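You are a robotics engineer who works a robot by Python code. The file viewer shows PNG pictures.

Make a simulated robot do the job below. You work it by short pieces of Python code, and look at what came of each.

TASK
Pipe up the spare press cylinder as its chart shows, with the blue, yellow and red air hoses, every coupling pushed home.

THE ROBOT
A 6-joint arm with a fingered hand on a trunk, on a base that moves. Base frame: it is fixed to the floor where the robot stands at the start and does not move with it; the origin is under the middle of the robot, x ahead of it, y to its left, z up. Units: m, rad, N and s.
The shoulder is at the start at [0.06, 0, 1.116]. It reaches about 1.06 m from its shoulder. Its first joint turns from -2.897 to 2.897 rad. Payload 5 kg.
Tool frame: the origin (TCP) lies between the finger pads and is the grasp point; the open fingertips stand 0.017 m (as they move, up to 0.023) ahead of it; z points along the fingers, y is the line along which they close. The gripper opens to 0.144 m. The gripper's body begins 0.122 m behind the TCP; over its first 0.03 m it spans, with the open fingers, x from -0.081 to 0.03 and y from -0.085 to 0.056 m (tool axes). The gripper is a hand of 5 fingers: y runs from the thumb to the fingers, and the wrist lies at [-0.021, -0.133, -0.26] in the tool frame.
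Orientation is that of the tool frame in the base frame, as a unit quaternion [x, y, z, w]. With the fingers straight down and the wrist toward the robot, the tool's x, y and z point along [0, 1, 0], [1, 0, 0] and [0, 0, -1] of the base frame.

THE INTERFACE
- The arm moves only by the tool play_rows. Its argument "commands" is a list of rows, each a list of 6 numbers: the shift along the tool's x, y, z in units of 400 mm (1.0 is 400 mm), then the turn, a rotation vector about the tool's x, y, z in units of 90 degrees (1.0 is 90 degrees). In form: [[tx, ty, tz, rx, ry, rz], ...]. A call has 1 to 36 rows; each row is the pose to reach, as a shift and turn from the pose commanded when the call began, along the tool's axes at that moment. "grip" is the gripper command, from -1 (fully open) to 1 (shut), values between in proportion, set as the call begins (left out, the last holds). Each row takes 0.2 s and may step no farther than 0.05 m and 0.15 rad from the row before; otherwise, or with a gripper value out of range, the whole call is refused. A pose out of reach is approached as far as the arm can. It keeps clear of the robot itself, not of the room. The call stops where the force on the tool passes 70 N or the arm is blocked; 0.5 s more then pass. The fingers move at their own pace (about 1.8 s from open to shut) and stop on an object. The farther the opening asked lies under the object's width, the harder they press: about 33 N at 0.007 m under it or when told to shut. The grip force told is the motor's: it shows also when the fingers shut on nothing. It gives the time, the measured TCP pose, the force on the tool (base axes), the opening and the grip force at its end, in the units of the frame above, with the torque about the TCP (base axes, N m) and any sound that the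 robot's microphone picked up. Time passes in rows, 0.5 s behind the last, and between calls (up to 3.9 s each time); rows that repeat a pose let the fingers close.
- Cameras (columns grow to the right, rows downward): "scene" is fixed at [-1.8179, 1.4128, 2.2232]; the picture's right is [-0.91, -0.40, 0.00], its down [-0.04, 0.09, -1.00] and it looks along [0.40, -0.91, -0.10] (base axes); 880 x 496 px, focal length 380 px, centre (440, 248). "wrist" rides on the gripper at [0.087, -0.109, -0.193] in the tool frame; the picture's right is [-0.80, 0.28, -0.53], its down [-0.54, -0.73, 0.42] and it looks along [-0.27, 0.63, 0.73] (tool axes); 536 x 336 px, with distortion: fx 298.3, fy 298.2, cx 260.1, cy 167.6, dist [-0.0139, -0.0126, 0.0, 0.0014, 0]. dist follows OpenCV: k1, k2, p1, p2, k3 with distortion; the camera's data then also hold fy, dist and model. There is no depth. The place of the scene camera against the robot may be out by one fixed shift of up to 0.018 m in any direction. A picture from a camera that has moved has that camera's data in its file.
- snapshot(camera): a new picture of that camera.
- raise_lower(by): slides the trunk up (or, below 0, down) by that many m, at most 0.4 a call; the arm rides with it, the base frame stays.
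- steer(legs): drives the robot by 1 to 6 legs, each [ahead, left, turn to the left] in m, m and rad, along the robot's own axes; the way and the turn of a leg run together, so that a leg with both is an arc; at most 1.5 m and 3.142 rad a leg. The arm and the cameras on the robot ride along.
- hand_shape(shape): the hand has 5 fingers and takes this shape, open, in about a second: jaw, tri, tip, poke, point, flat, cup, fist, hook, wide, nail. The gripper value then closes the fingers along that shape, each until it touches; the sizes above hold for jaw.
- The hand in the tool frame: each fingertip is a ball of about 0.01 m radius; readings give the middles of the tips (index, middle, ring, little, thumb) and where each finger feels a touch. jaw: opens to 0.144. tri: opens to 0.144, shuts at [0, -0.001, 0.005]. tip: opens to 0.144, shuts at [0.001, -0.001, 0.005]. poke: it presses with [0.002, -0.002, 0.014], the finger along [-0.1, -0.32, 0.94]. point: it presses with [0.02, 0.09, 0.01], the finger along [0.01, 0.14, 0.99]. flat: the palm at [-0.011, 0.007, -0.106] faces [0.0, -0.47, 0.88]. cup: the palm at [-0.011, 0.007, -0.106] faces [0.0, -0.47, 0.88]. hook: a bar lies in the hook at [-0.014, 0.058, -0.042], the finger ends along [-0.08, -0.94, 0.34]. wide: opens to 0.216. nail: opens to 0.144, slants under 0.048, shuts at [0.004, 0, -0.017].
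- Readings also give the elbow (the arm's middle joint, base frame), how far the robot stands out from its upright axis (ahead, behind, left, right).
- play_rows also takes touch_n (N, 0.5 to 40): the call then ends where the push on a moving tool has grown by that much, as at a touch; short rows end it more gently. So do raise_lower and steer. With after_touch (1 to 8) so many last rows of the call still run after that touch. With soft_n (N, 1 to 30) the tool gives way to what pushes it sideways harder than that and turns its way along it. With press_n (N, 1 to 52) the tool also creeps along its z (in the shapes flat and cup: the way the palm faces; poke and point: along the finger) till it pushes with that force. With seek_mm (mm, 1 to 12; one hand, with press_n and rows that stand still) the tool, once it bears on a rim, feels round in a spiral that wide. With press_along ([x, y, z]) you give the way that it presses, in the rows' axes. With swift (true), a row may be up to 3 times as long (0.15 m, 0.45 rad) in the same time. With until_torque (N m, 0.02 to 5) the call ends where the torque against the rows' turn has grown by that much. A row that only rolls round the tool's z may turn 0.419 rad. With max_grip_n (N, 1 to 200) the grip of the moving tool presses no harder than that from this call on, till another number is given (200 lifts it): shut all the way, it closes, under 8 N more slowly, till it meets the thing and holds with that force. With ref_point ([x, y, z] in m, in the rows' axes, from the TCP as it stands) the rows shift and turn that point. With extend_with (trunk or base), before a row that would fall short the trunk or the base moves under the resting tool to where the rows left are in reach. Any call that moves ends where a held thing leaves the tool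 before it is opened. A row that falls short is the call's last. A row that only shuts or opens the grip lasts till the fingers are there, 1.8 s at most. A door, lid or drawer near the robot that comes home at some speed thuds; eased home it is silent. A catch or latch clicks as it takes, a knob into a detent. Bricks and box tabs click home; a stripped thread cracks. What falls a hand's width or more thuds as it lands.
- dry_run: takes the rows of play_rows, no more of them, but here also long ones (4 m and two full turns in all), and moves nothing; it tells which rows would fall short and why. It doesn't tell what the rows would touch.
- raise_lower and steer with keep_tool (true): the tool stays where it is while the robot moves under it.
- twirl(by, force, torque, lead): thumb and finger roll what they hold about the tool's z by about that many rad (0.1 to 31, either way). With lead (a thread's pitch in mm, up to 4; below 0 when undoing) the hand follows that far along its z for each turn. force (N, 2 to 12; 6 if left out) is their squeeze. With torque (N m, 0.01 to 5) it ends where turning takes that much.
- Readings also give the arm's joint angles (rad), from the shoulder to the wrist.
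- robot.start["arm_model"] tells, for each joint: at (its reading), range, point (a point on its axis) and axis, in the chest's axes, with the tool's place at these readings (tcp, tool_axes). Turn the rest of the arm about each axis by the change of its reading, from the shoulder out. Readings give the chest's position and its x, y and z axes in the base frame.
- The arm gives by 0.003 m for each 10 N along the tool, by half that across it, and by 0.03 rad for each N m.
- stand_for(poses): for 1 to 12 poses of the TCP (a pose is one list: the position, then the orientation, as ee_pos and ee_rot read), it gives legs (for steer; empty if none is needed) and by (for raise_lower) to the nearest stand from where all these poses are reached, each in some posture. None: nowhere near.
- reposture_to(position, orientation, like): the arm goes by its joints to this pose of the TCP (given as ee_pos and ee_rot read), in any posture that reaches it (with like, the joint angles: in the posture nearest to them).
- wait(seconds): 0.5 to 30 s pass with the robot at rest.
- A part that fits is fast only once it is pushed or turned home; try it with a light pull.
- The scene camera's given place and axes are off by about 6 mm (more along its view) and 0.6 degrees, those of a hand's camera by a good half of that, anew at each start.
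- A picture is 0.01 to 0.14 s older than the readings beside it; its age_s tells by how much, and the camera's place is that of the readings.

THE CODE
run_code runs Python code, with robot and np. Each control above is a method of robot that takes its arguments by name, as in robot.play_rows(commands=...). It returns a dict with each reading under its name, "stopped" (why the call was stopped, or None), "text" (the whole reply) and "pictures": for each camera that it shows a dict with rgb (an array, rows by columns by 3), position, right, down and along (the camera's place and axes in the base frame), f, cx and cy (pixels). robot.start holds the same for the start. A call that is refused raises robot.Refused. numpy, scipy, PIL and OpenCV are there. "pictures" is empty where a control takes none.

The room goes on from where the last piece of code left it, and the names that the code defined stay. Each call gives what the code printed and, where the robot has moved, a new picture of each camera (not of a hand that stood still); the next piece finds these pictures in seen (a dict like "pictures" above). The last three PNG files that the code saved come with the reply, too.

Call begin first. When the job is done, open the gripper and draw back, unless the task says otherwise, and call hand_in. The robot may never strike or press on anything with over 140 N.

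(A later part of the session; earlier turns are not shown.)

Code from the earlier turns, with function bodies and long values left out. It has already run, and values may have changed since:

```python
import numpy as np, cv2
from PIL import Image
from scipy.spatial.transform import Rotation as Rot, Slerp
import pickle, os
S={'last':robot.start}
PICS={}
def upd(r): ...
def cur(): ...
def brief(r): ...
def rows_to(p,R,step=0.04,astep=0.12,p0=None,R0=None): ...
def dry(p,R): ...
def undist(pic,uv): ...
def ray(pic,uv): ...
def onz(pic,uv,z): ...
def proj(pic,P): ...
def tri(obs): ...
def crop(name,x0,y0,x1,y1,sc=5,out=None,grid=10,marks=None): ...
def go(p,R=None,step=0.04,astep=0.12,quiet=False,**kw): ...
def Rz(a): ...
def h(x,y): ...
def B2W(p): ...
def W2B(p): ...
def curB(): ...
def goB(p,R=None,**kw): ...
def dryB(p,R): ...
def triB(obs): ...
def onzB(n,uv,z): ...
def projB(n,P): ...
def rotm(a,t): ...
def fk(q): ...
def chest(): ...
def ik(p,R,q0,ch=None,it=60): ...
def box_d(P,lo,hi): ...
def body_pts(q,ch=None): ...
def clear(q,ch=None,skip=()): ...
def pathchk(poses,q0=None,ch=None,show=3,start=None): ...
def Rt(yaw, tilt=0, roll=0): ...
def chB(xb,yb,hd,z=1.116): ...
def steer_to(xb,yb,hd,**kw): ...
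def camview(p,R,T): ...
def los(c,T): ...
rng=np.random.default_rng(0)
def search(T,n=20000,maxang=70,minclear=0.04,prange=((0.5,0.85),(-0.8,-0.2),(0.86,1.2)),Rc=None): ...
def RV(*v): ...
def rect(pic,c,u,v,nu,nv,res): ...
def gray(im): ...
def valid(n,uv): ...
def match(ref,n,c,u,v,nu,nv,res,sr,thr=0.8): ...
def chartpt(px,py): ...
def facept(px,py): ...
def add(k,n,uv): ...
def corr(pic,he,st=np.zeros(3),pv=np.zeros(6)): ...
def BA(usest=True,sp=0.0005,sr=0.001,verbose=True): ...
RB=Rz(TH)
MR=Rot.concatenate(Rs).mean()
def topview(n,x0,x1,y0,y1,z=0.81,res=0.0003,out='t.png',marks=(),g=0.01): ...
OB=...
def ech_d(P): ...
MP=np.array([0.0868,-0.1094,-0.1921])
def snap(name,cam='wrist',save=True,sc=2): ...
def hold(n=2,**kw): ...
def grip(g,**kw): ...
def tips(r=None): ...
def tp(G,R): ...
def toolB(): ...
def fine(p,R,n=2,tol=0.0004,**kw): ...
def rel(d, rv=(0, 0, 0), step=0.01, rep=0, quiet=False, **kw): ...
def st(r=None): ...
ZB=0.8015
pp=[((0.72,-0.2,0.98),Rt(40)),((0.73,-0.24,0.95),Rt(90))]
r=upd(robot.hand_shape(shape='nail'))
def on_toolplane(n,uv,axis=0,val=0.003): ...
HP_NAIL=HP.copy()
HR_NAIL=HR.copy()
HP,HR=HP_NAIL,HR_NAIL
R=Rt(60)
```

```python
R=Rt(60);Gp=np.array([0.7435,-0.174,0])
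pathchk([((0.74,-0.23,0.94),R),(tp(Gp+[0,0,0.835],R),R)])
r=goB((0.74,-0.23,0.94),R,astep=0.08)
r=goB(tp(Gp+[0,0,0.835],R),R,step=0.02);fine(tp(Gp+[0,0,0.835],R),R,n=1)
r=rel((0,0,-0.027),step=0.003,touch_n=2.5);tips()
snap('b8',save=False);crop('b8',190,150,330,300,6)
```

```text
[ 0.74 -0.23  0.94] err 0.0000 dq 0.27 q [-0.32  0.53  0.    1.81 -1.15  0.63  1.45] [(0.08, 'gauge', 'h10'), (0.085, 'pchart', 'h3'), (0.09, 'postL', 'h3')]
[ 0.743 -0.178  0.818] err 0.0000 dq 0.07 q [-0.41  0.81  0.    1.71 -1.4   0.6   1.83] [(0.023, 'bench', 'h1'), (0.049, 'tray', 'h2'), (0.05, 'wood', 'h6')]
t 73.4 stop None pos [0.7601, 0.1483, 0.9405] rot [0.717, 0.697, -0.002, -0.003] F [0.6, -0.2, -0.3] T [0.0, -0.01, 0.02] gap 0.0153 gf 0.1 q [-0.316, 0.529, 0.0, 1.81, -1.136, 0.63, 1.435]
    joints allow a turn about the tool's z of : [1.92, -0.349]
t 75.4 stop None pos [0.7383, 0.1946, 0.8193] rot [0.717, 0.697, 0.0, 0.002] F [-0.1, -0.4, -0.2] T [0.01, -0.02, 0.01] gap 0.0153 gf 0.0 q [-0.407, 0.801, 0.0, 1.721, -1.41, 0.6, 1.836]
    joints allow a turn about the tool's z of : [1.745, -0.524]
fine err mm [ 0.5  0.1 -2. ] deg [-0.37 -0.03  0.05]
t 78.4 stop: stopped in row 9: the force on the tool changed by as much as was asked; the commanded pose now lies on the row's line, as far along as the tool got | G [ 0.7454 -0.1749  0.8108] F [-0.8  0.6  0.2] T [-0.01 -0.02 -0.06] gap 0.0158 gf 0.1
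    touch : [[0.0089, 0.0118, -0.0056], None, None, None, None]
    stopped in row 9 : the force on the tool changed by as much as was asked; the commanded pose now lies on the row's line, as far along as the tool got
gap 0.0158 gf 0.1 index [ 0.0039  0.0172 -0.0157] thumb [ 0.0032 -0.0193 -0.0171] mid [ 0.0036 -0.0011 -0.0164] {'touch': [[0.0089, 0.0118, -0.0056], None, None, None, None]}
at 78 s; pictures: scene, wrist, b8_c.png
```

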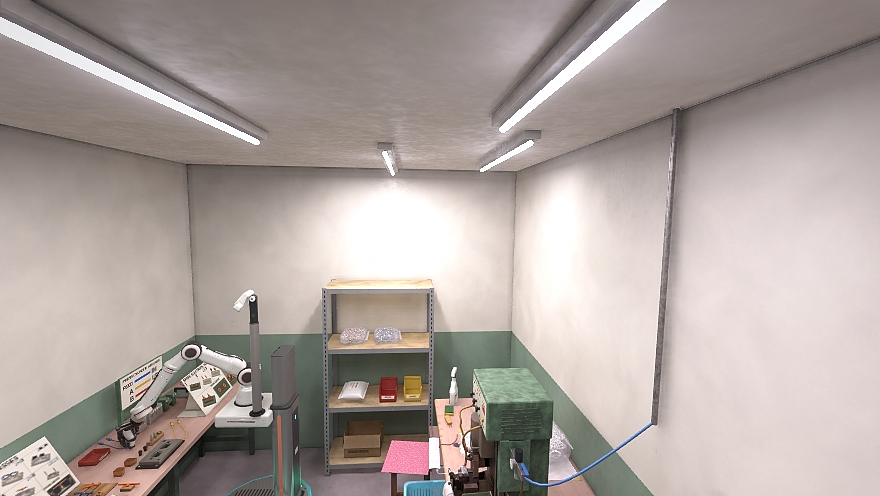

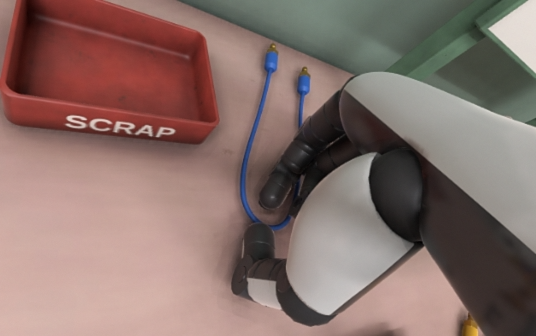

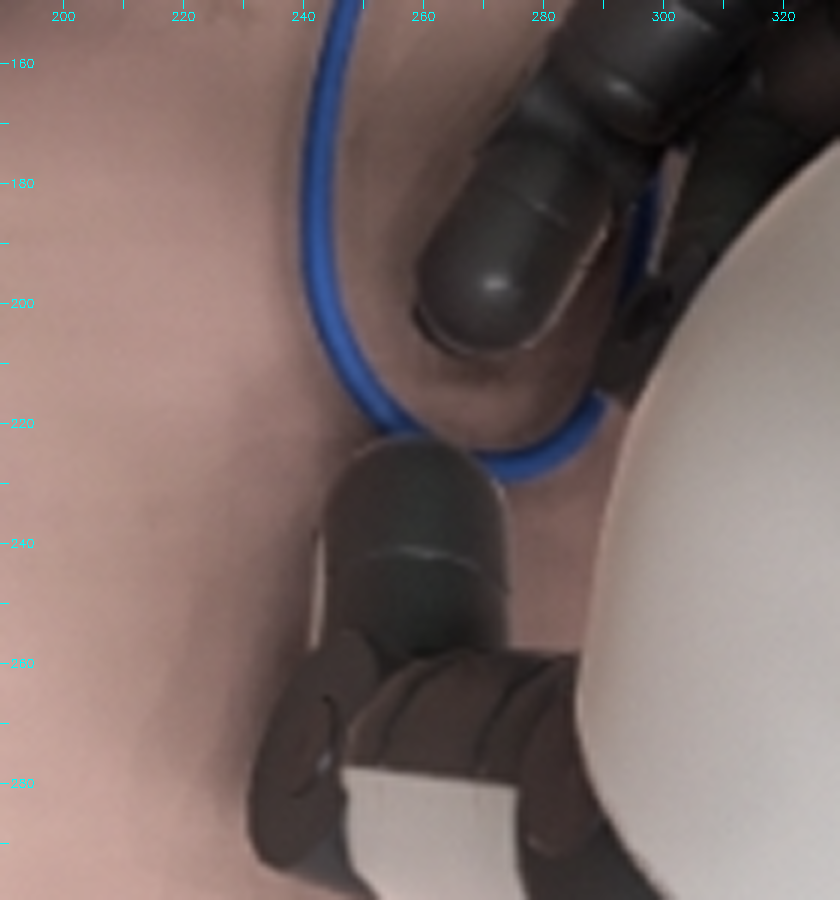

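```python
r=hold(3,press_n=3);st(r)
r=hold(8,press_n=3,grip=1.0,max_grip_n=5);st(r);tips()
snap('b9',save=False);crop('b9',190,150,330,300,5,out='a.png')
r=rel((0,0,0.012),step=0.004,rep=1);tips()
snap('b10',save=False);crop('b10',190,150,330,300,5,out='b.png')
def side(*fs,out='c.png'):
    Image.fromarray(np.hstack([np.array(Image.open(f)) for f in fs])).save(out)
    for f in fs: os.remove(f)
side('a.png','b.png')
```

```text
t 79.1 stop: None | G [ 0.7454 -0.1744  0.8105] F [-0.3 -0.1  3.6] T [-0.02 -0.01 -0.04] gap 0.0164 gf 0.0
    mean force : [0.41, -0.41, 1.84]
    touch : [[0.009, 0.0119, -0.0059], None, None, None, None]
t 81.7 stop: None | G [ 0.7454 -0.1731  0.8114] F [0.1 0.3 2.7] T [ 0.05 -0.01  0.  ] gap 0.0 gf 4.7
    mean force : [0.49, -0.05, 3.25]
    touch : [[0.0093, 0.0012, -0.0046], None, None, None, None]
gap 0.0 gf 4.7 index [ 0.0052  0.0082 -0.0156] thumb [ 0.0025 -0.0096 -0.0172] mid [ 0.0039 -0.0007 -0.0164] {'touch': [[0.0093, 0.0012, -0.0046], None, None, None, None]}
t 82.6 stop: None | G [ 0.747  -0.1725  0.823 ] F [ 0.3 -0.9 -0.2] T [ 0.04 -0.01 -0.01] gap 0.0 gf 5.9
gap 0.0 gf 5.9 index [ 0.0052  0.0082 -0.0156] thumb [ 0.0025 -0.0096 -0.0172] mid [ 0.0039 -0.0007 -0.0164] {}
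at 83 s; pictures: scene, wrist, c.png
```

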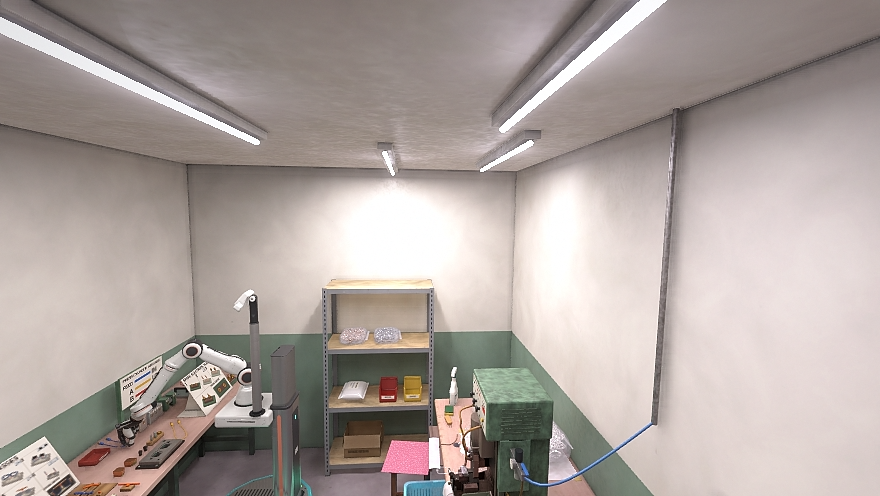

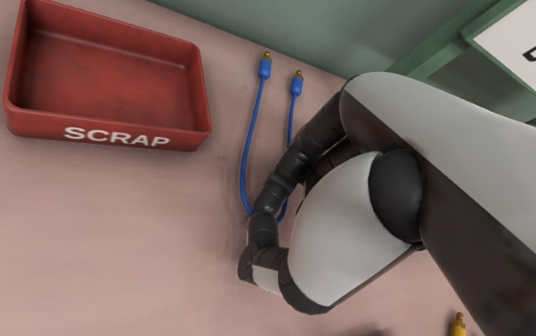

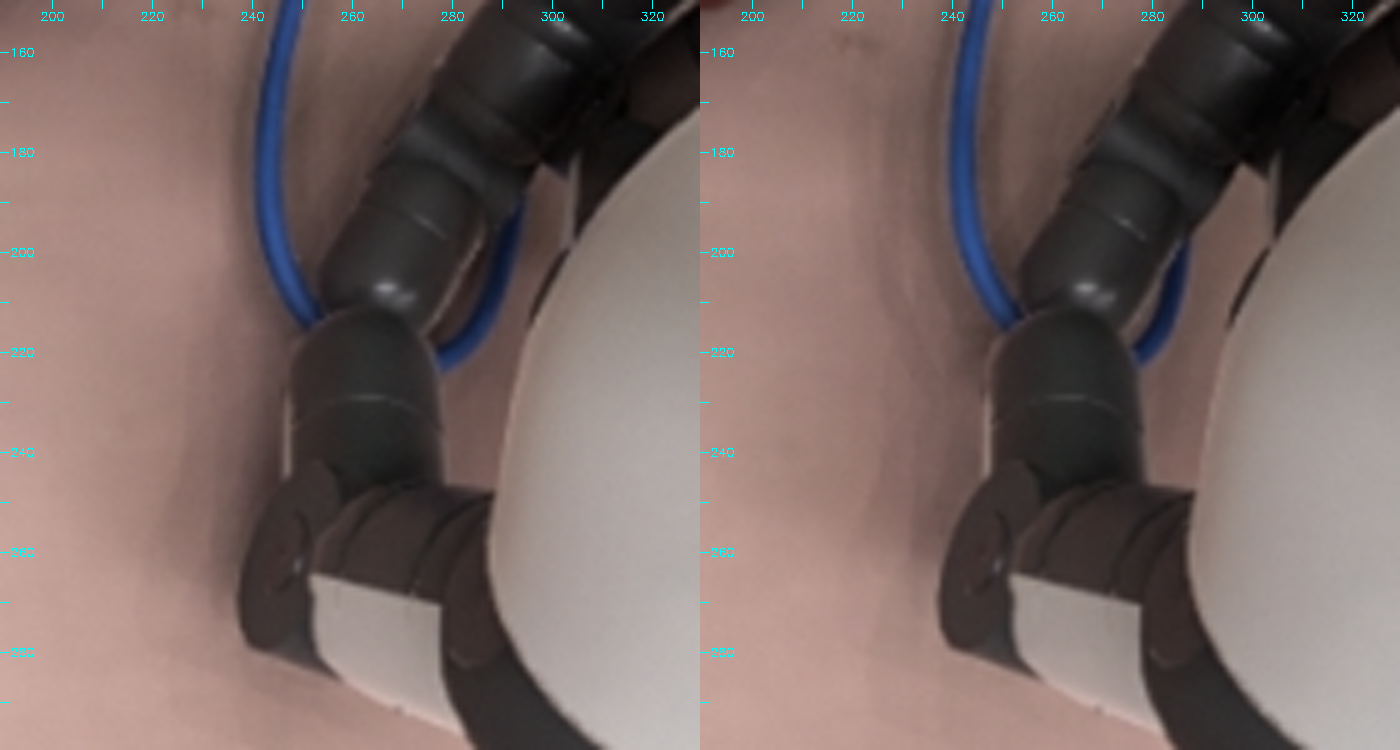

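```python
ZB=0.8005
r=rel((-0.09,0.005,0.035),step=0.012,touch_n=5)
snap('b11')
```

```text
t 87.0 stop: None | G [ 0.6581 -0.167   0.8587] F [-0.1  0.2  0.5] T [ 0.02  0.01 -0.01] gap 0.0 gf 5.1
at 87 s; pictures: scene, wrist, b11.png
```

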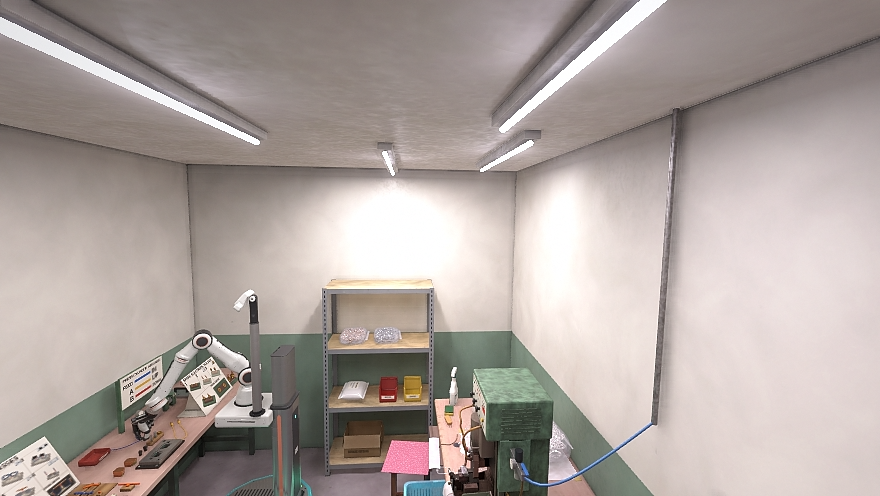

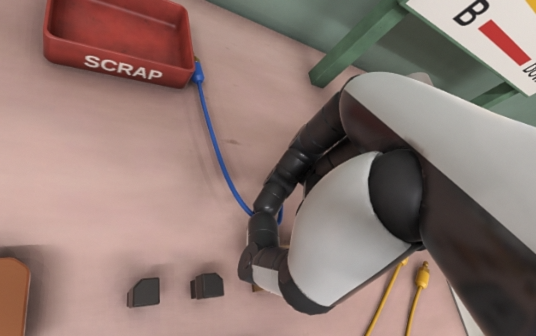

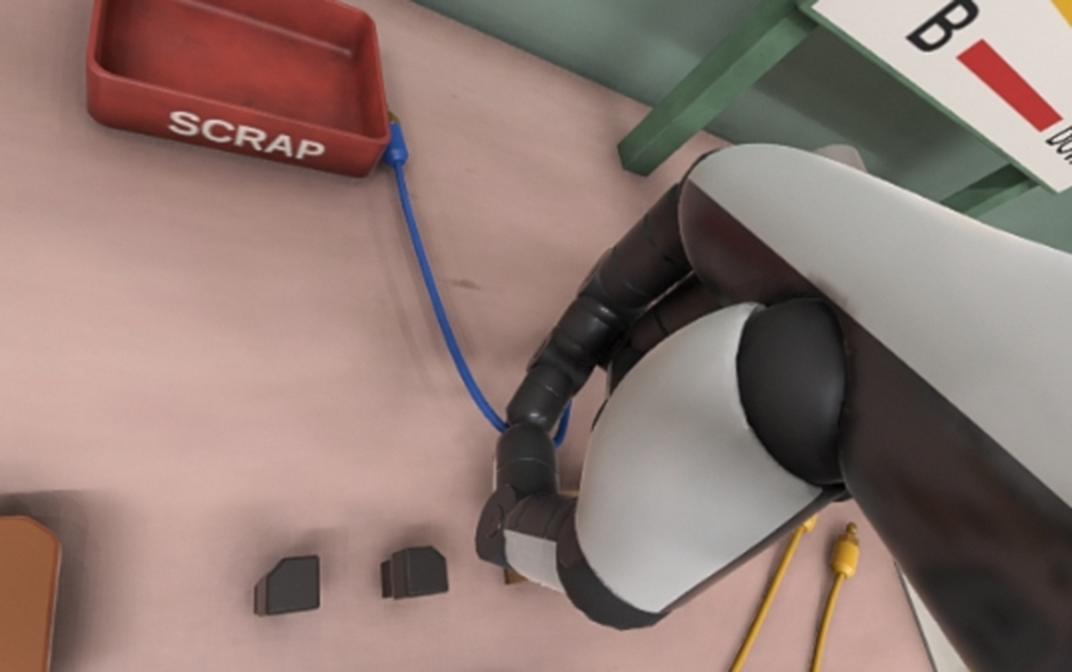

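```python
print(onzB('b11',(198,76),0.807))
p,R=curB()
pathchk([(p+[-0.06,-0.02,0.04],R)],show=4)
r=rel((-0.06,-0.02,0.04),step=0.012,touch_n=5)
snap('b12');snap('s2','scene',save=False);crop('s2',90,390,190,480,9)
```

```text
[ 0.8246 -0.1494  0.807 ]
[ 0.597 -0.191  0.882] err 0.0000 dq 0.07 q [-0.5   0.42  0.    2.2  -1.51  0.63  2.03] [(0.013, 'wood', 'h0'), (0.042, 'cubes', 'h1'), (0.05, 'jig', 'h6'), (0.06, 'bench', 'h1')]
t 90.8 stop: None | G [ 0.5948 -0.1874  0.8987] F [ 0.2  0.8 -0.7] T [0.01 0.04 0.02] gap 0.0 gf 4.9
at 91 s; pictures: scene, wrist, b12.png, s2_c.png
```

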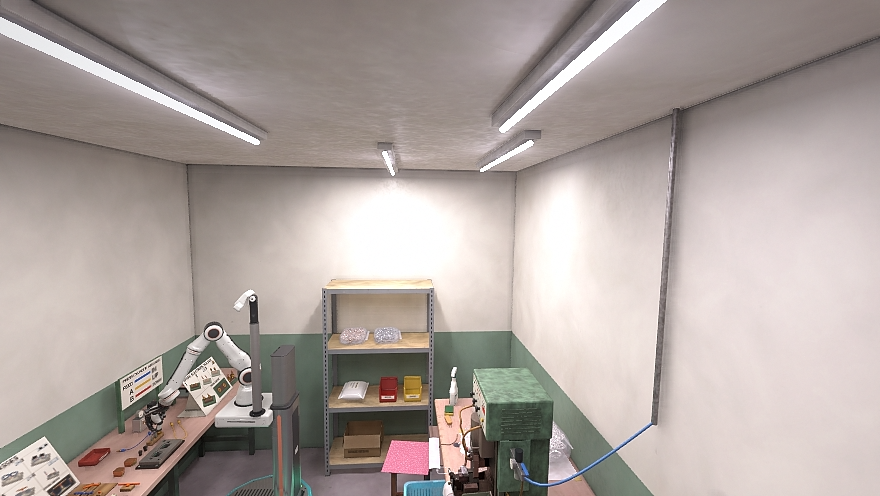

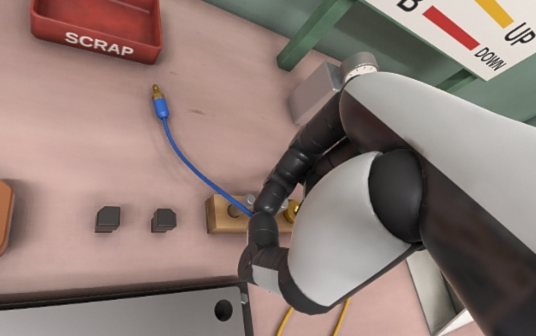

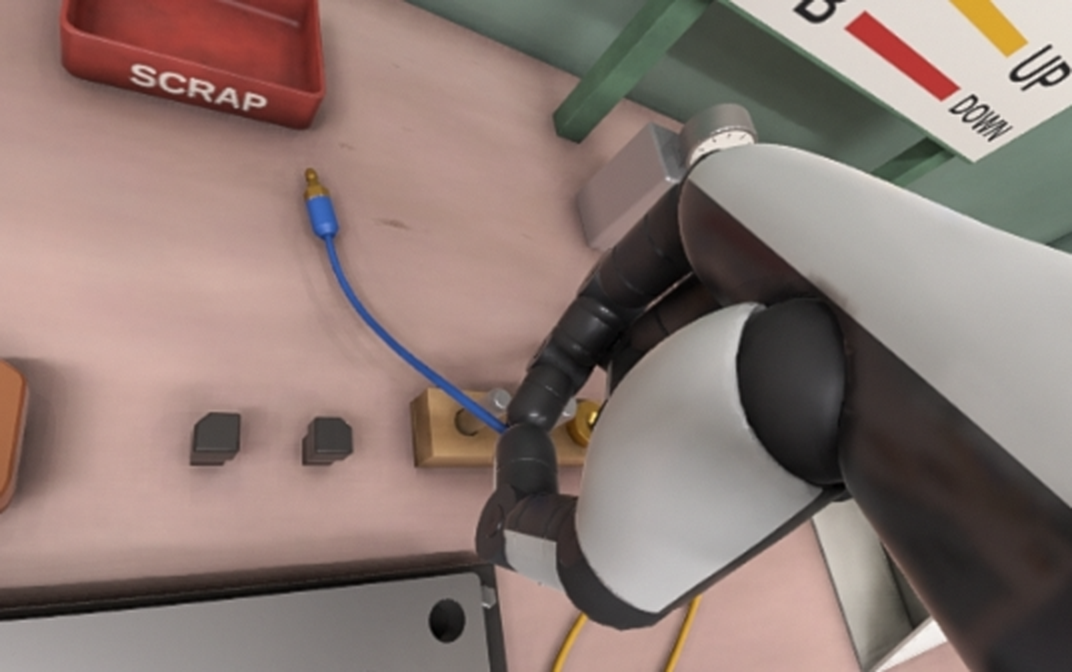

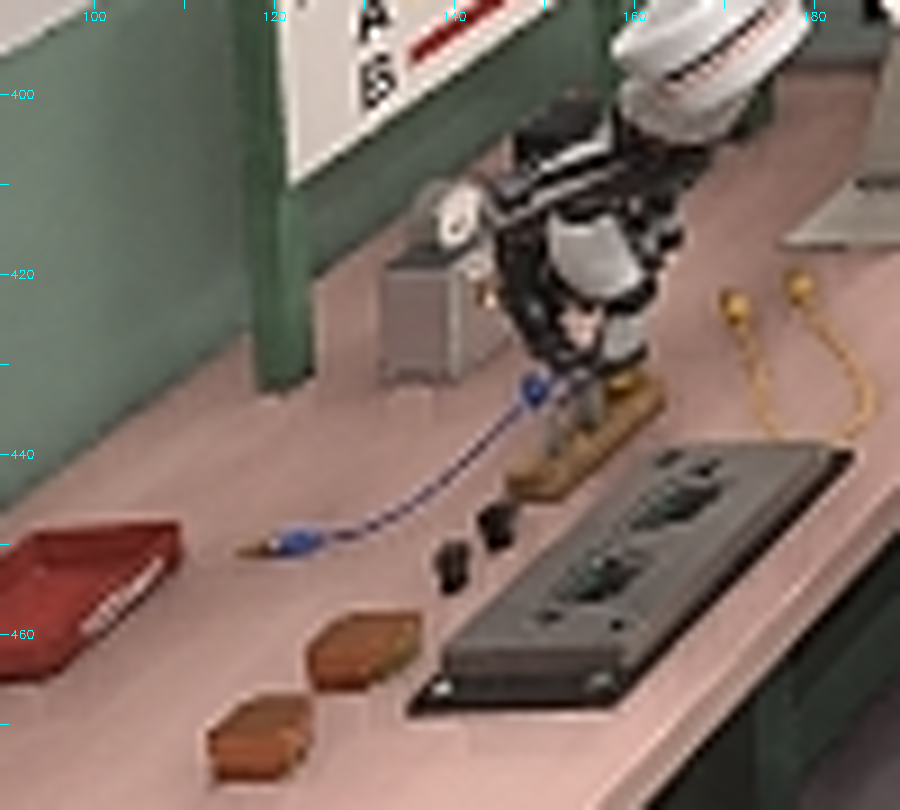

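```python
print(onzB('b12',h(322,218),0.807),onzB('s2',(149,433),0.807),onzB('s2',(123,450),0.807))
print('stud',triB([('b12',h(498,399)),('w4',h(48,662))]))
r=rel((0.09,0.0,0.03),step=0.012,touch_n=5)
snap('s3','scene',save=False);crop('s3',90,390,190,480,6,out='a.png')
r=rel((0.01,0.0,-0.05),step=0.012,touch_n=5)
snap('b13');snap('s4','scene',save=False);crop('s4',90,390,190,480,6,out='b.png');side('a.png','b.png')
```

```text
[ 0.7454 -0.1401  0.807 ] [ 0.7516 -0.3528  0.807 ] [ 0.787 -0.18   0.807]
stud (array([ 0.6283, -0.2066,  0.854 ]), [array([0.2, 0.4]), array([-0.4, -0.5])])
t 95.1 stop: None | G [ 0.6839 -0.1873  0.928 ] F [-1.1  0.6 -0.2] T [-0.01 -0.03  0.  ] gap 0.0 gf 5.3
t 97.7 stop: None | G [ 0.6952 -0.1863  0.8785] F [ 0.  -0.4  0. ] T [-0.03 -0.03  0.02] gap 0.0 gf 5.2
at 98 s; pictures: scene, wrist, b13.png, c.png
```

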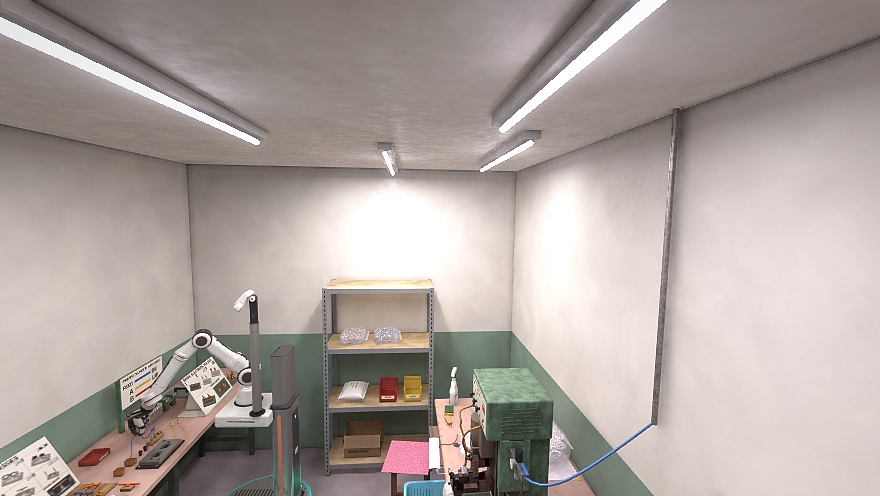

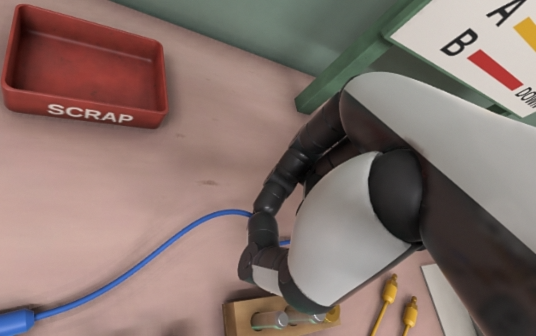

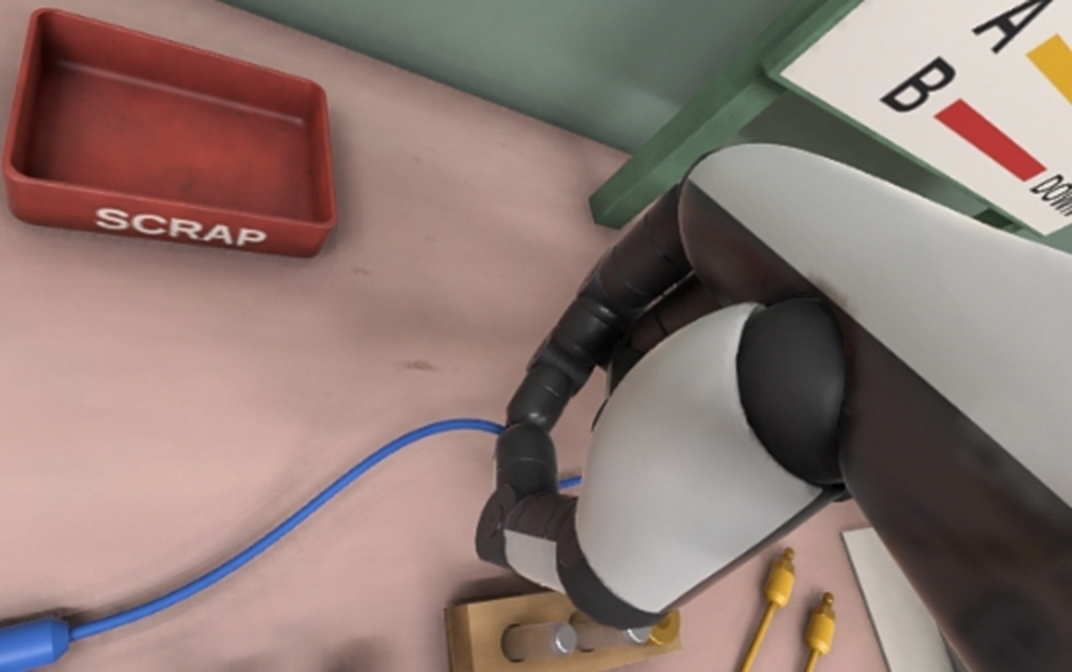

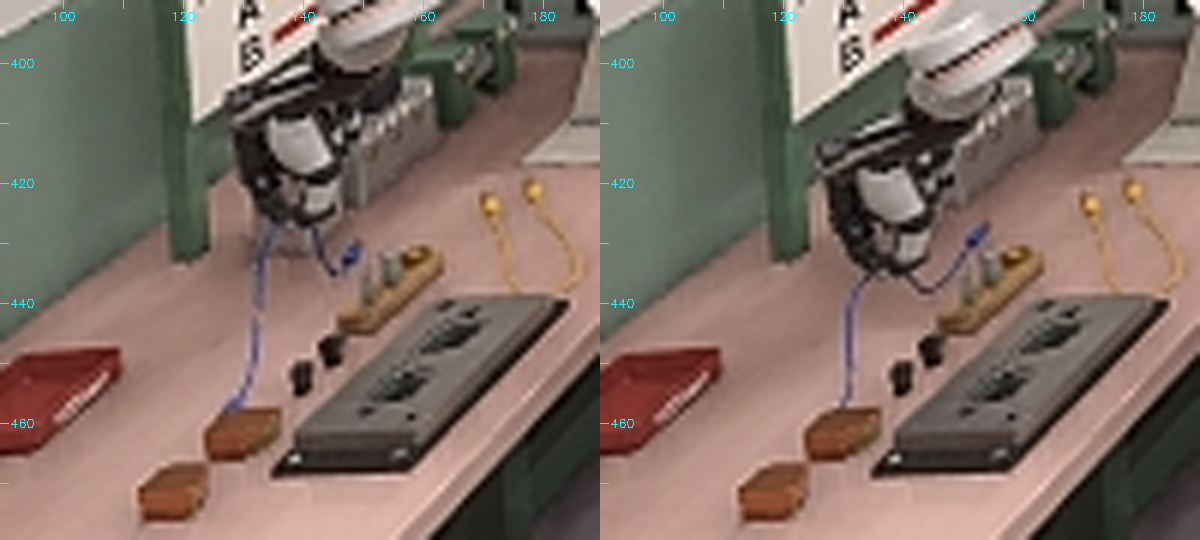

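```python
print(onzB('b13',h(40,645),0.807))
r=rel((0.025,-0.03,-0.02),(0,0,10),step=0.012,touch_n=5)
r=rel((0.0,0.0,-0.044),step=0.008,touch_n=3)
r=grip(0.78,max_grip_n=200);tips()
r=rel((0,0,0.04),step=0.01)
r=goB((0.70,-0.28,1.02),Rt(35),astep=0.08)
snap('b14')
topview('b14',0.55,0.90,-0.45,0.1,z=0.805,res=0.0005,g=0.02);
```

```text
[ 0.6473 -0.0478  0.807 ]
t 101.4 stop: None | G [ 0.7192 -0.2181  0.8579] F [0.6 0.6 0.5] T [-0.   -0.01 -0.03] gap 0.0 gf 5.5
t 103.7 stop: None | G [ 0.7193 -0.2187  0.8147] F [ 0.7  0.7 -0.7] T [ 0.02 -0.01  0.02] gap 0.0 gf 4.9
gap 0.0154 gf 0.0 index [ 0.0038  0.0189 -0.015 ] thumb [ 0.0028 -0.0188 -0.0176] mid [ 0.0033  0.     -0.0163] {}
t 106.2 stop: None | G [ 0.7186 -0.2172  0.8549] F [-0.5 -0.3  0.2] T [-0.01 -0.    0.01] gap 0.0156 gf 0.1
t 108.3 stop None pos [0.7502, 0.0865, 1.0201] rot [0.852, 0.524, -0.002, -0.003] F [0.7, -0.2, 0.7] T [-0.04, 0.06, -0.02] gap 0.0156 gf 0.0 q [-0.318, 0.387, 0.0, 1.796, -1.086, 1.054, 1.454]
    joints allow a turn about the tool's z of : [2.793, -0.698]
at 108 s; pictures: scene, wrist, b14.png, t.png
```

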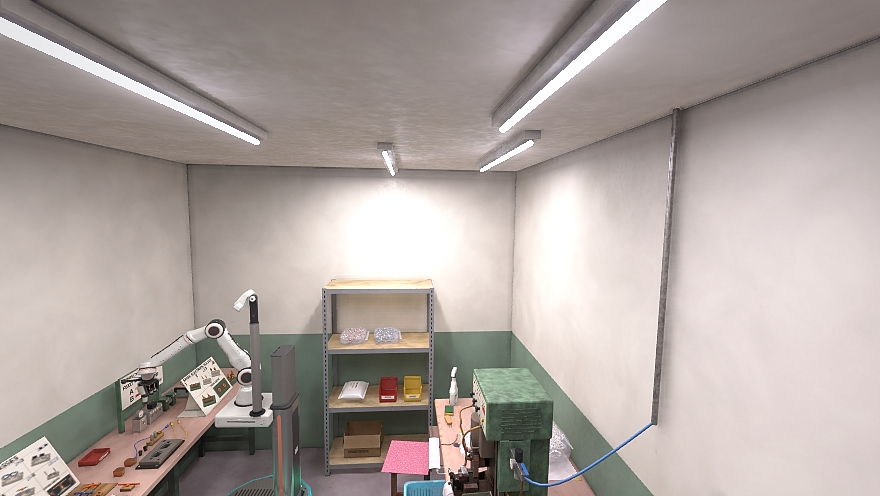

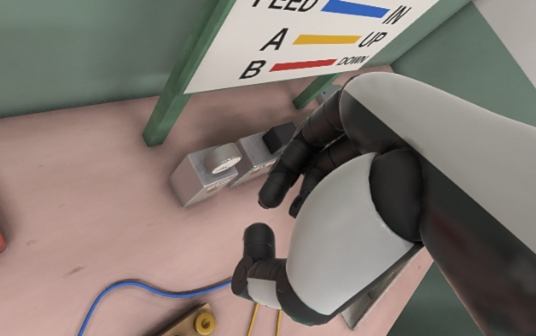

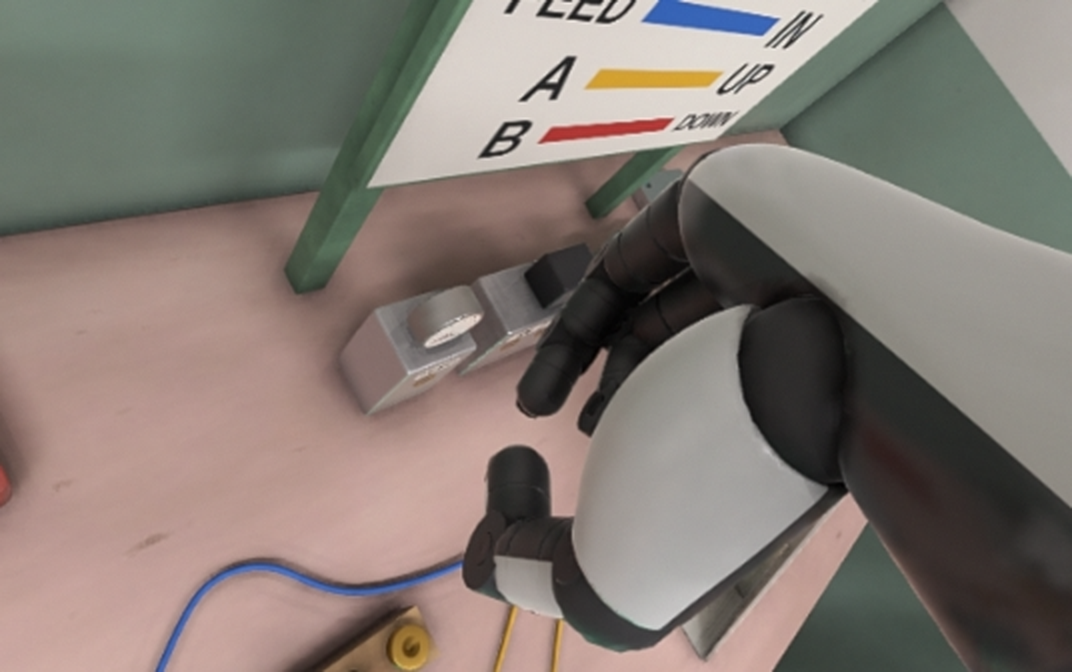

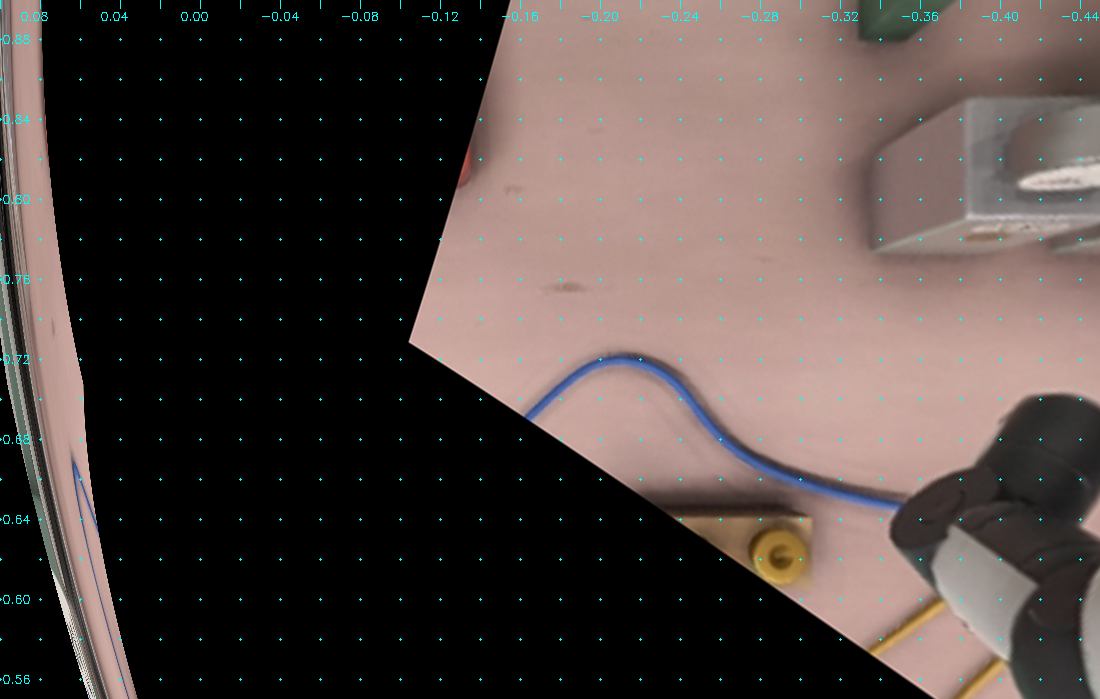

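```python
CAMP=MP.copy();CAMR=MR.as_matrix()
def findview(T,n=6000,maxang=35,minclear=0.04,rad=0.15,Rc=None,pc=None,normal=(0,0,1),top=3,pw=1):
    T=np.array(T,float).reshape(-1,3);out=[];p0,R0=curB();Rc=Rc or R0;pc=p0 if pc is None else np.array(pc)
    for i in range(n):
        v=rng.normal(size=3);v*=np.radians(maxang)*rng.random()**(1/2)/np.linalg.norm(v);R=Rot.from_rotvec(v)*Rc
        p=pc+rng.uniform(-rad,rad,3);c,uv,z=camview(p,R,T)
        if z.min()<0.05 or uv.min()<25 or uv[:,1].max()>310 or uv[:,0].max()>500:continue
        if not np.all((uv[:,0]<205)|(uv[:,1]<50)|((uv[:,0]<280)&(uv[:,1]<100))):continue
        d=c-T;dist=np.linalg.norm(d,axis=1);sc=np.min(np.maximum(d@np.array(normal)/dist,0)**pw/dist)
        if min(los(c,t) for t in T)<0.008: continue
        H=p+R.apply(HP)
        if min((ech_d(H)-HR).min(),min((box_d(H,*o)-HR).min() for o in OB.values()))<minclear:continue
        out.append((sc,p,R,c,uv))
    out.sort(key=lambda a:-a[0]);res=[]
    for sc,p,R,c,uv in out[:60]:
        q,e=ik(B2W(p),RB*R,S['last']['joint angles'])
        if e<1e-4 and clear(q)[0][0]>minclear and abs(q[5])>0.35 and q[3]>0.4 and abs(q[6])<2.8: res.append((sc,p,R,c,uv,q))
        if len(res)>=top:break
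    for sc,p,R,c,uv,q in res: print(round(sc,2),p,(R*Rc.inv()).as_rotvec(degrees=True).round(0),'cam',c.round(2),uv.round(0).tolist(),q.round(2),clear(q)[0])
    return [(a[1],a[2]) for a in res]
V=findview([(0.65,-0.42,0.807),(0.66,-0.05,0.807)],n=15000,maxang=50,Rc=Rt(45))
pathchk(V[:1])
```

```text
2.08 [ 0.5618 -0.2087  0.9433] [ 38.   4. -31.] cam [ 0.6  -0.22  1.18] [[305.0, 45.0], [99.0, 263.0]] [-0.22  0.16  0.    2.3  -0.23  0.5   1.57] (0.093, 'wood', 'h2')
1.84 [ 0.5538 -0.1866  0.9177] [ 25.  29. -15.] cam [ 0.67 -0.15  1.12] [[366.0, 40.0], [41.0, 160.0]] [-0.25  0.46  0.    1.91 -0.32  1.05  0.97] (0.06, 'wood', 'h2')
1.8 [ 0.5531 -0.1875  0.8925] [ 27.   2. -24.] cam [ 0.58 -0.15  1.13] [[324.0, 48.0], [57.0, 248.0]] [-0.38  0.29  0.    2.28 -0.73  0.49  2.04] (0.055, 'wood', 'h2')
[ 0.562 -0.209  0.943] err 0.0000 dq 0.11 q [-0.22  0.16  0.    2.3  -0.23  0.5   1.57] [(0.093, 'wood', 'h2'), (0.104, 'jig', 'h0'), (0.11, 'gauge', 'h2')]
at 108 s; pictures: none, as the robot has not moved
```

```python
r=goB(*V[0],astep=0.08);snap('b15',save=False)
topview('b15',0.55,0.82,-0.50,0.05,z=0.806,res=0.0005,g=0.02);
V=findview([(0.65,-0.38,0.807),(0.62,-0.45,0.807),(0.772,-0.3625,0.8525),(0.772,-0.447,0.8525)],n=15000,maxang=40,Rc=Rt(20),pc=(0.6,-0.38,1.0))
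pathchk(V[:1])
```

```text
t 111.4 stop None pos [0.5932, 0.0813, 0.9424] rot [0.888, 0.331, 0.015, -0.317] F [0.1, 0.0, -0.4] T [0.01, 0.0, -0.02] gap 0.0156 gf 0.0 q [-0.22, 0.162, 0.0, 2.304, -0.241, 0.506, 1.58]
    joints allow a turn about the tool's z of : [3.316, -0.349]
2.25 [ 0.6658 -0.4311  0.9164] [-4. 24. 18.] cam [ 0.74 -0.27  1.07] [[132.0, 259.0], [200.0, 258.0], [101.0, 115.0], [195.0, 109.0]] [-0.08  0.65  0.    1.67 -1.1   1.14  1.01] (0.046, 'echart', 'h11')
2.2 [ 0.6246 -0.37    0.9554] [  9.  18. -27.] cam [ 0.77 -0.32  1.13] [[155.0, 206.0], [201.0, 166.0], [31.0, 154.0], [93.0, 73.0]] [-0.09  0.62  0.    1.58 -0.88  1.59  1.37] (0.062, 'pchart', 'h17')
2.16 [ 0.5783 -0.3986  0.9453] [4. 8. 8.] cam [ 0.63 -0.27  1.14] [[140.0, 197.0], [204.0, 192.0], [68.0, 80.0], [151.0, 63.0]] [-0.1   0.28  0.    2.14 -1.04  0.87  1.5 ] (0.046, 'echart', 'h9')
[ 0.666 -0.431  0.916] err 0.0000 dq 0.06 q [-0.08  0.65  0.    1.67 -1.1   1.14  1.01] [(0.046, 'echart', 'h11'), (0.048, 'sol', 'h3'), (0.063, 'valve', 'h3')]
at 111 s; pictures: scene, wrist, t.png
```

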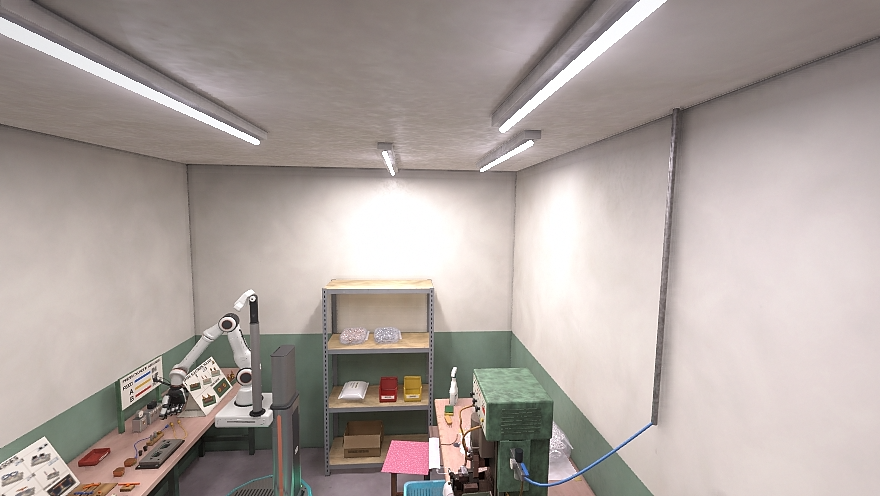

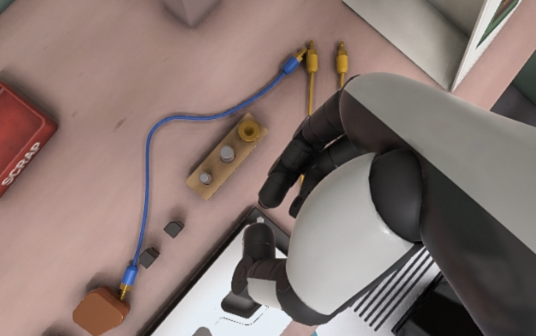

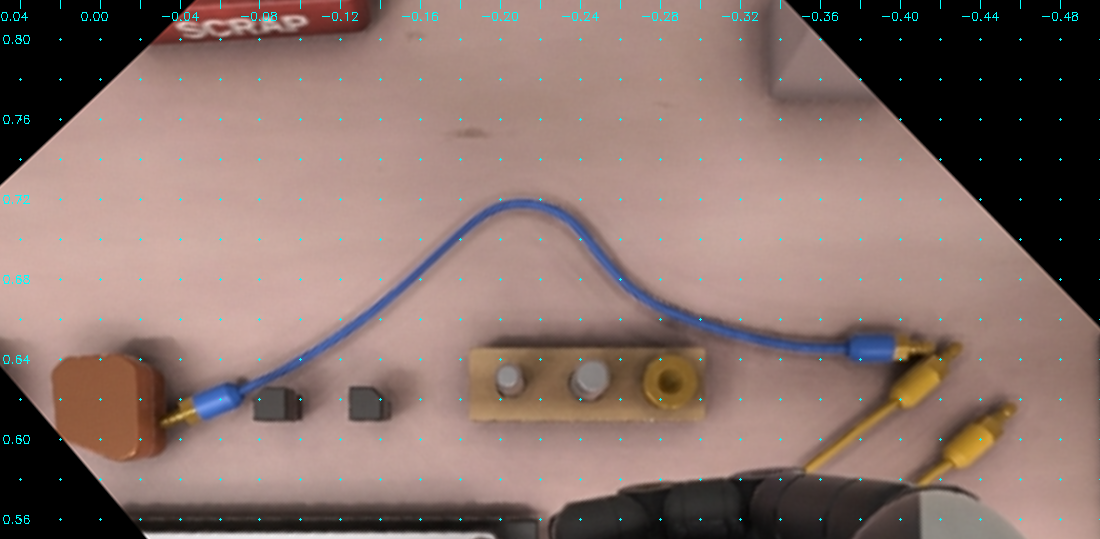

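```python
def sweep(G,ch=None,q0=None,tilt=0,roll=0,y0=0):
    for rngy in (range(y0,-200,-20),range(y0,260,20)):
        q=np.array(q0 if q0 is not None else [-0.2,0.8,0,1.5,-1.1,1.2,1.6])
        last=rngy[0]
        for y in rngy:
            for yy in np.linspace(last,y,5):
                R=Rt(yy,tilt,roll);q,e=ik(B2W(tp(G,R)),RB*R,q,ch)
            last=y
            print(y,q.round(2),'%.4f'%e,[c for c in clear(q,ch,skip=('bench',))][:2])
            if e>0.02:break
sweep((0.645,-0.385,0.812))
```

```text
0 [-0.19  0.81  0.    1.8  -1.16  1.02  2.16] 0.0000 [(-0.009, 'wood', 'h6'), (0.067, 'gauge', 'h16')]
-20 [-0.17  0.89  0.    1.63 -1.    1.25  2.16] 0.0000 [(0.003, 'wood', 'h6'), (0.031, 'gauge', 'h16')]
-40 [-0.14  0.97  0.    1.46 -0.88  1.47  2.21] 0.0000 [(0.017, 'wood', 'h7'), (0.021, 'gauge', 'h16')]
-60 [-0.09  1.05  0.    1.3  -0.78  1.67  2.3 ] 0.0000 [(0.013, 'wood', 'h10'), (0.023, 'gauge', 'h16')]
-80 [-0.03  1.11  0.    1.18 -0.67  1.8   2.44] 0.0000 [(0.007, 'wood', 'h9'), (0.023, 'gauge', 'wrist')]
-100 [ 0.04  1.14  0.    1.12 -0.53  1.85  2.63] 0.0000 [(0.002, 'wood', 'h9'), (0.017, 'gauge', 'wrist')]
-120 [ 0.11  1.13  0.    1.13 -0.34  1.8   2.87] 0.0000 [(0.0, 'wood', 'h9'), (0.022, 'gauge', 'wrist')]
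-140 [ 0.18  1.09  0.    1.22 -0.11  1.66  3.  ] 0.0363 [(0.006, 'wood', 'h8'), (0.026, 'echart', 'h17')]
0 [-0.19  0.81  0.    1.8  -1.16  1.02  2.16] 0.0000 [(-0.009, 'wood', 'h6'), (0.067, 'gauge', 'h16')]
20 [-0.17  0.74  0.    1.96 -1.41  0.79  2.2 ] 0.0000 [(-0.006, 'wood', 'h6'), (0.081, 'echart', 'h11')]
40 [-0.11  0.68  0.    2.08 -1.8   0.59  2.34] 0.0000 [(0.003, 'wood', 'h6'), (0.07, 'echart', 'h11')]
60 [-0.01  0.65  0.    2.16 -2.38  0.44  2.6 ] 0.0000 [(0.015, 'wood', 'h7'), (0.062, 'feed', 'h3')]
80 [ 0.1   0.65  0.    2.18 -2.86  0.38  3.  ] 0.0894 [(0.036, 'wood', 'h7'), (0.037, 'echart', 'h13')]
at 111 s; pictures: none, as the robot has not moved
```

```python
OB['wood']=([0.608,-0.303,0.8],[0.647,-0.185,0.822]);OB['studs']=([0.618,-0.256,0.8],[0.639,-0.197,0.856]);OB['bush']=([0.614,-0.299,0.8],[0.642,-0.271,0.838])
OB['brown']=([0.588,-0.032,0.8],[0.645,0.095,0.825]);OB['cubes']=([0.608,-0.146,0.8],[0.628,-0.075,0.822])
HP_NAIL[8]=(-0.014,0.02,-0.052);HP_NAIL[9]=(-0.037,0.018,-0.06);HP_NAIL[10]=(-0.06,0.015,-0.07)
R=Rt(-89)
pp=[((0.62,-0.30,1.0),Rt(0)),((0.61,-0.33,0.98),Rt(-50)),(tp((0.61,-0.35,0.91),R),R),(tp((0.645,-0.385,0.86),R),R),(tp((0.645,-0.385,0.812),R),R)]
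pathchk(pp,show=4)
for p,R_ in pp[:3]: r=goB(p,R_,astep=0.1)
snap('b16',save=False)
topview('b16',0.58,0.70,-0.48,-0.33,z=0.8075,res=0.0002);
```

```text
[ 0.62 -0.3   1.  ] err 0.0000 dq 0.13 q [-0.36  0.41  0.    1.83 -1.07  1.44  1.8 ] [(0.097, 'studs', 'h2'), (0.11, 'jig', 'h0'), (0.113, 'bush', 'h2'), (0.127, 'wood', 'h0')]
[ 0.61 -0.33  0.98] err 0.0000 dq 0.04 q [-0.21  0.64  0.    1.52 -0.92  1.9   2.1 ] [(0.087, 'pchart', 'h17'), (0.09, 'postL', 'h17'), (0.116, 'echart', 'h3'), (0.137, 'gauge', 'h6')]
[ 0.609 -0.347  0.893] err 0.0000 dq 0.04 q [-0.05  0.86  0.    1.38 -0.61  1.88  2.53] [(0.073, 'pchart', 'fore'), (0.076, 'postL', 'fore'), (0.077, 'bush', 'h1'), (0.086, 'gauge', 'h7')]
[ 0.644 -0.382  0.843] err 0.0000 dq 0.07 q [ 0.    1.04  0.    1.18 -0.65  1.91  2.48] [(0.038, 'pchart', 'fore'), (0.041, 'postL', 'fore'), (0.046, 'gauge', 'h7'), (0.048, 'bench', 'h1')]
[ 0.644 -0.382  0.795] err 0.0000 dq 0.05 q [ 0.    1.13  0.    1.14 -0.61  1.83  2.52] [(-0.0, 'bench', 'h1'), (0.019, 'gauge', 'wrist'), (0.02, 'bush', 'h10'), (0.032, 'wood', 'h10')]
t 113.9 stop None pos [0.688, 0.0294, 1.0005] rot [0.969, 0.246, 0.0, -0.002] F [-0.2, 0.7, -0.6] T [0.0, 0.0, 0.0] gap 0.0156 gf 0.0 q [-0.353, 0.405, 0.0, 1.829, -1.066, 1.44, 1.801]
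    joints allow a turn about the tool's z of : [2.094, -1.396]
t 116.2 stop None pos [0.6948, -0.0014, 0.9804] rot [0.982, -0.191, 0.002, 0.0] F [-0.3, -0.4, -0.6] T [0.03, 0.01, -0.01] gap 0.0156 gf 0.0 q [-0.208, 0.637, 0.0, 1.518, -0.92, 1.897, 2.105]
    joints allow a turn about the tool's z of : [1.396, -2.269]
t 118.1 stop None pos [0.7015, -0.0184, 0.8915] rot [0.864, -0.503, 0.0, 0.0] F [-0.5, 0.0, 0.2] T [0.0, -0.01, 0.03] gap 0.0156 gf 0.0 q [-0.049, 0.855, 0.0, 1.381, -0.609, 1.883, 2.531]
    joints allow a turn about the tool's z of : [0.698, -2.793]
at 118 s; pictures: scene, wrist, t.png
```

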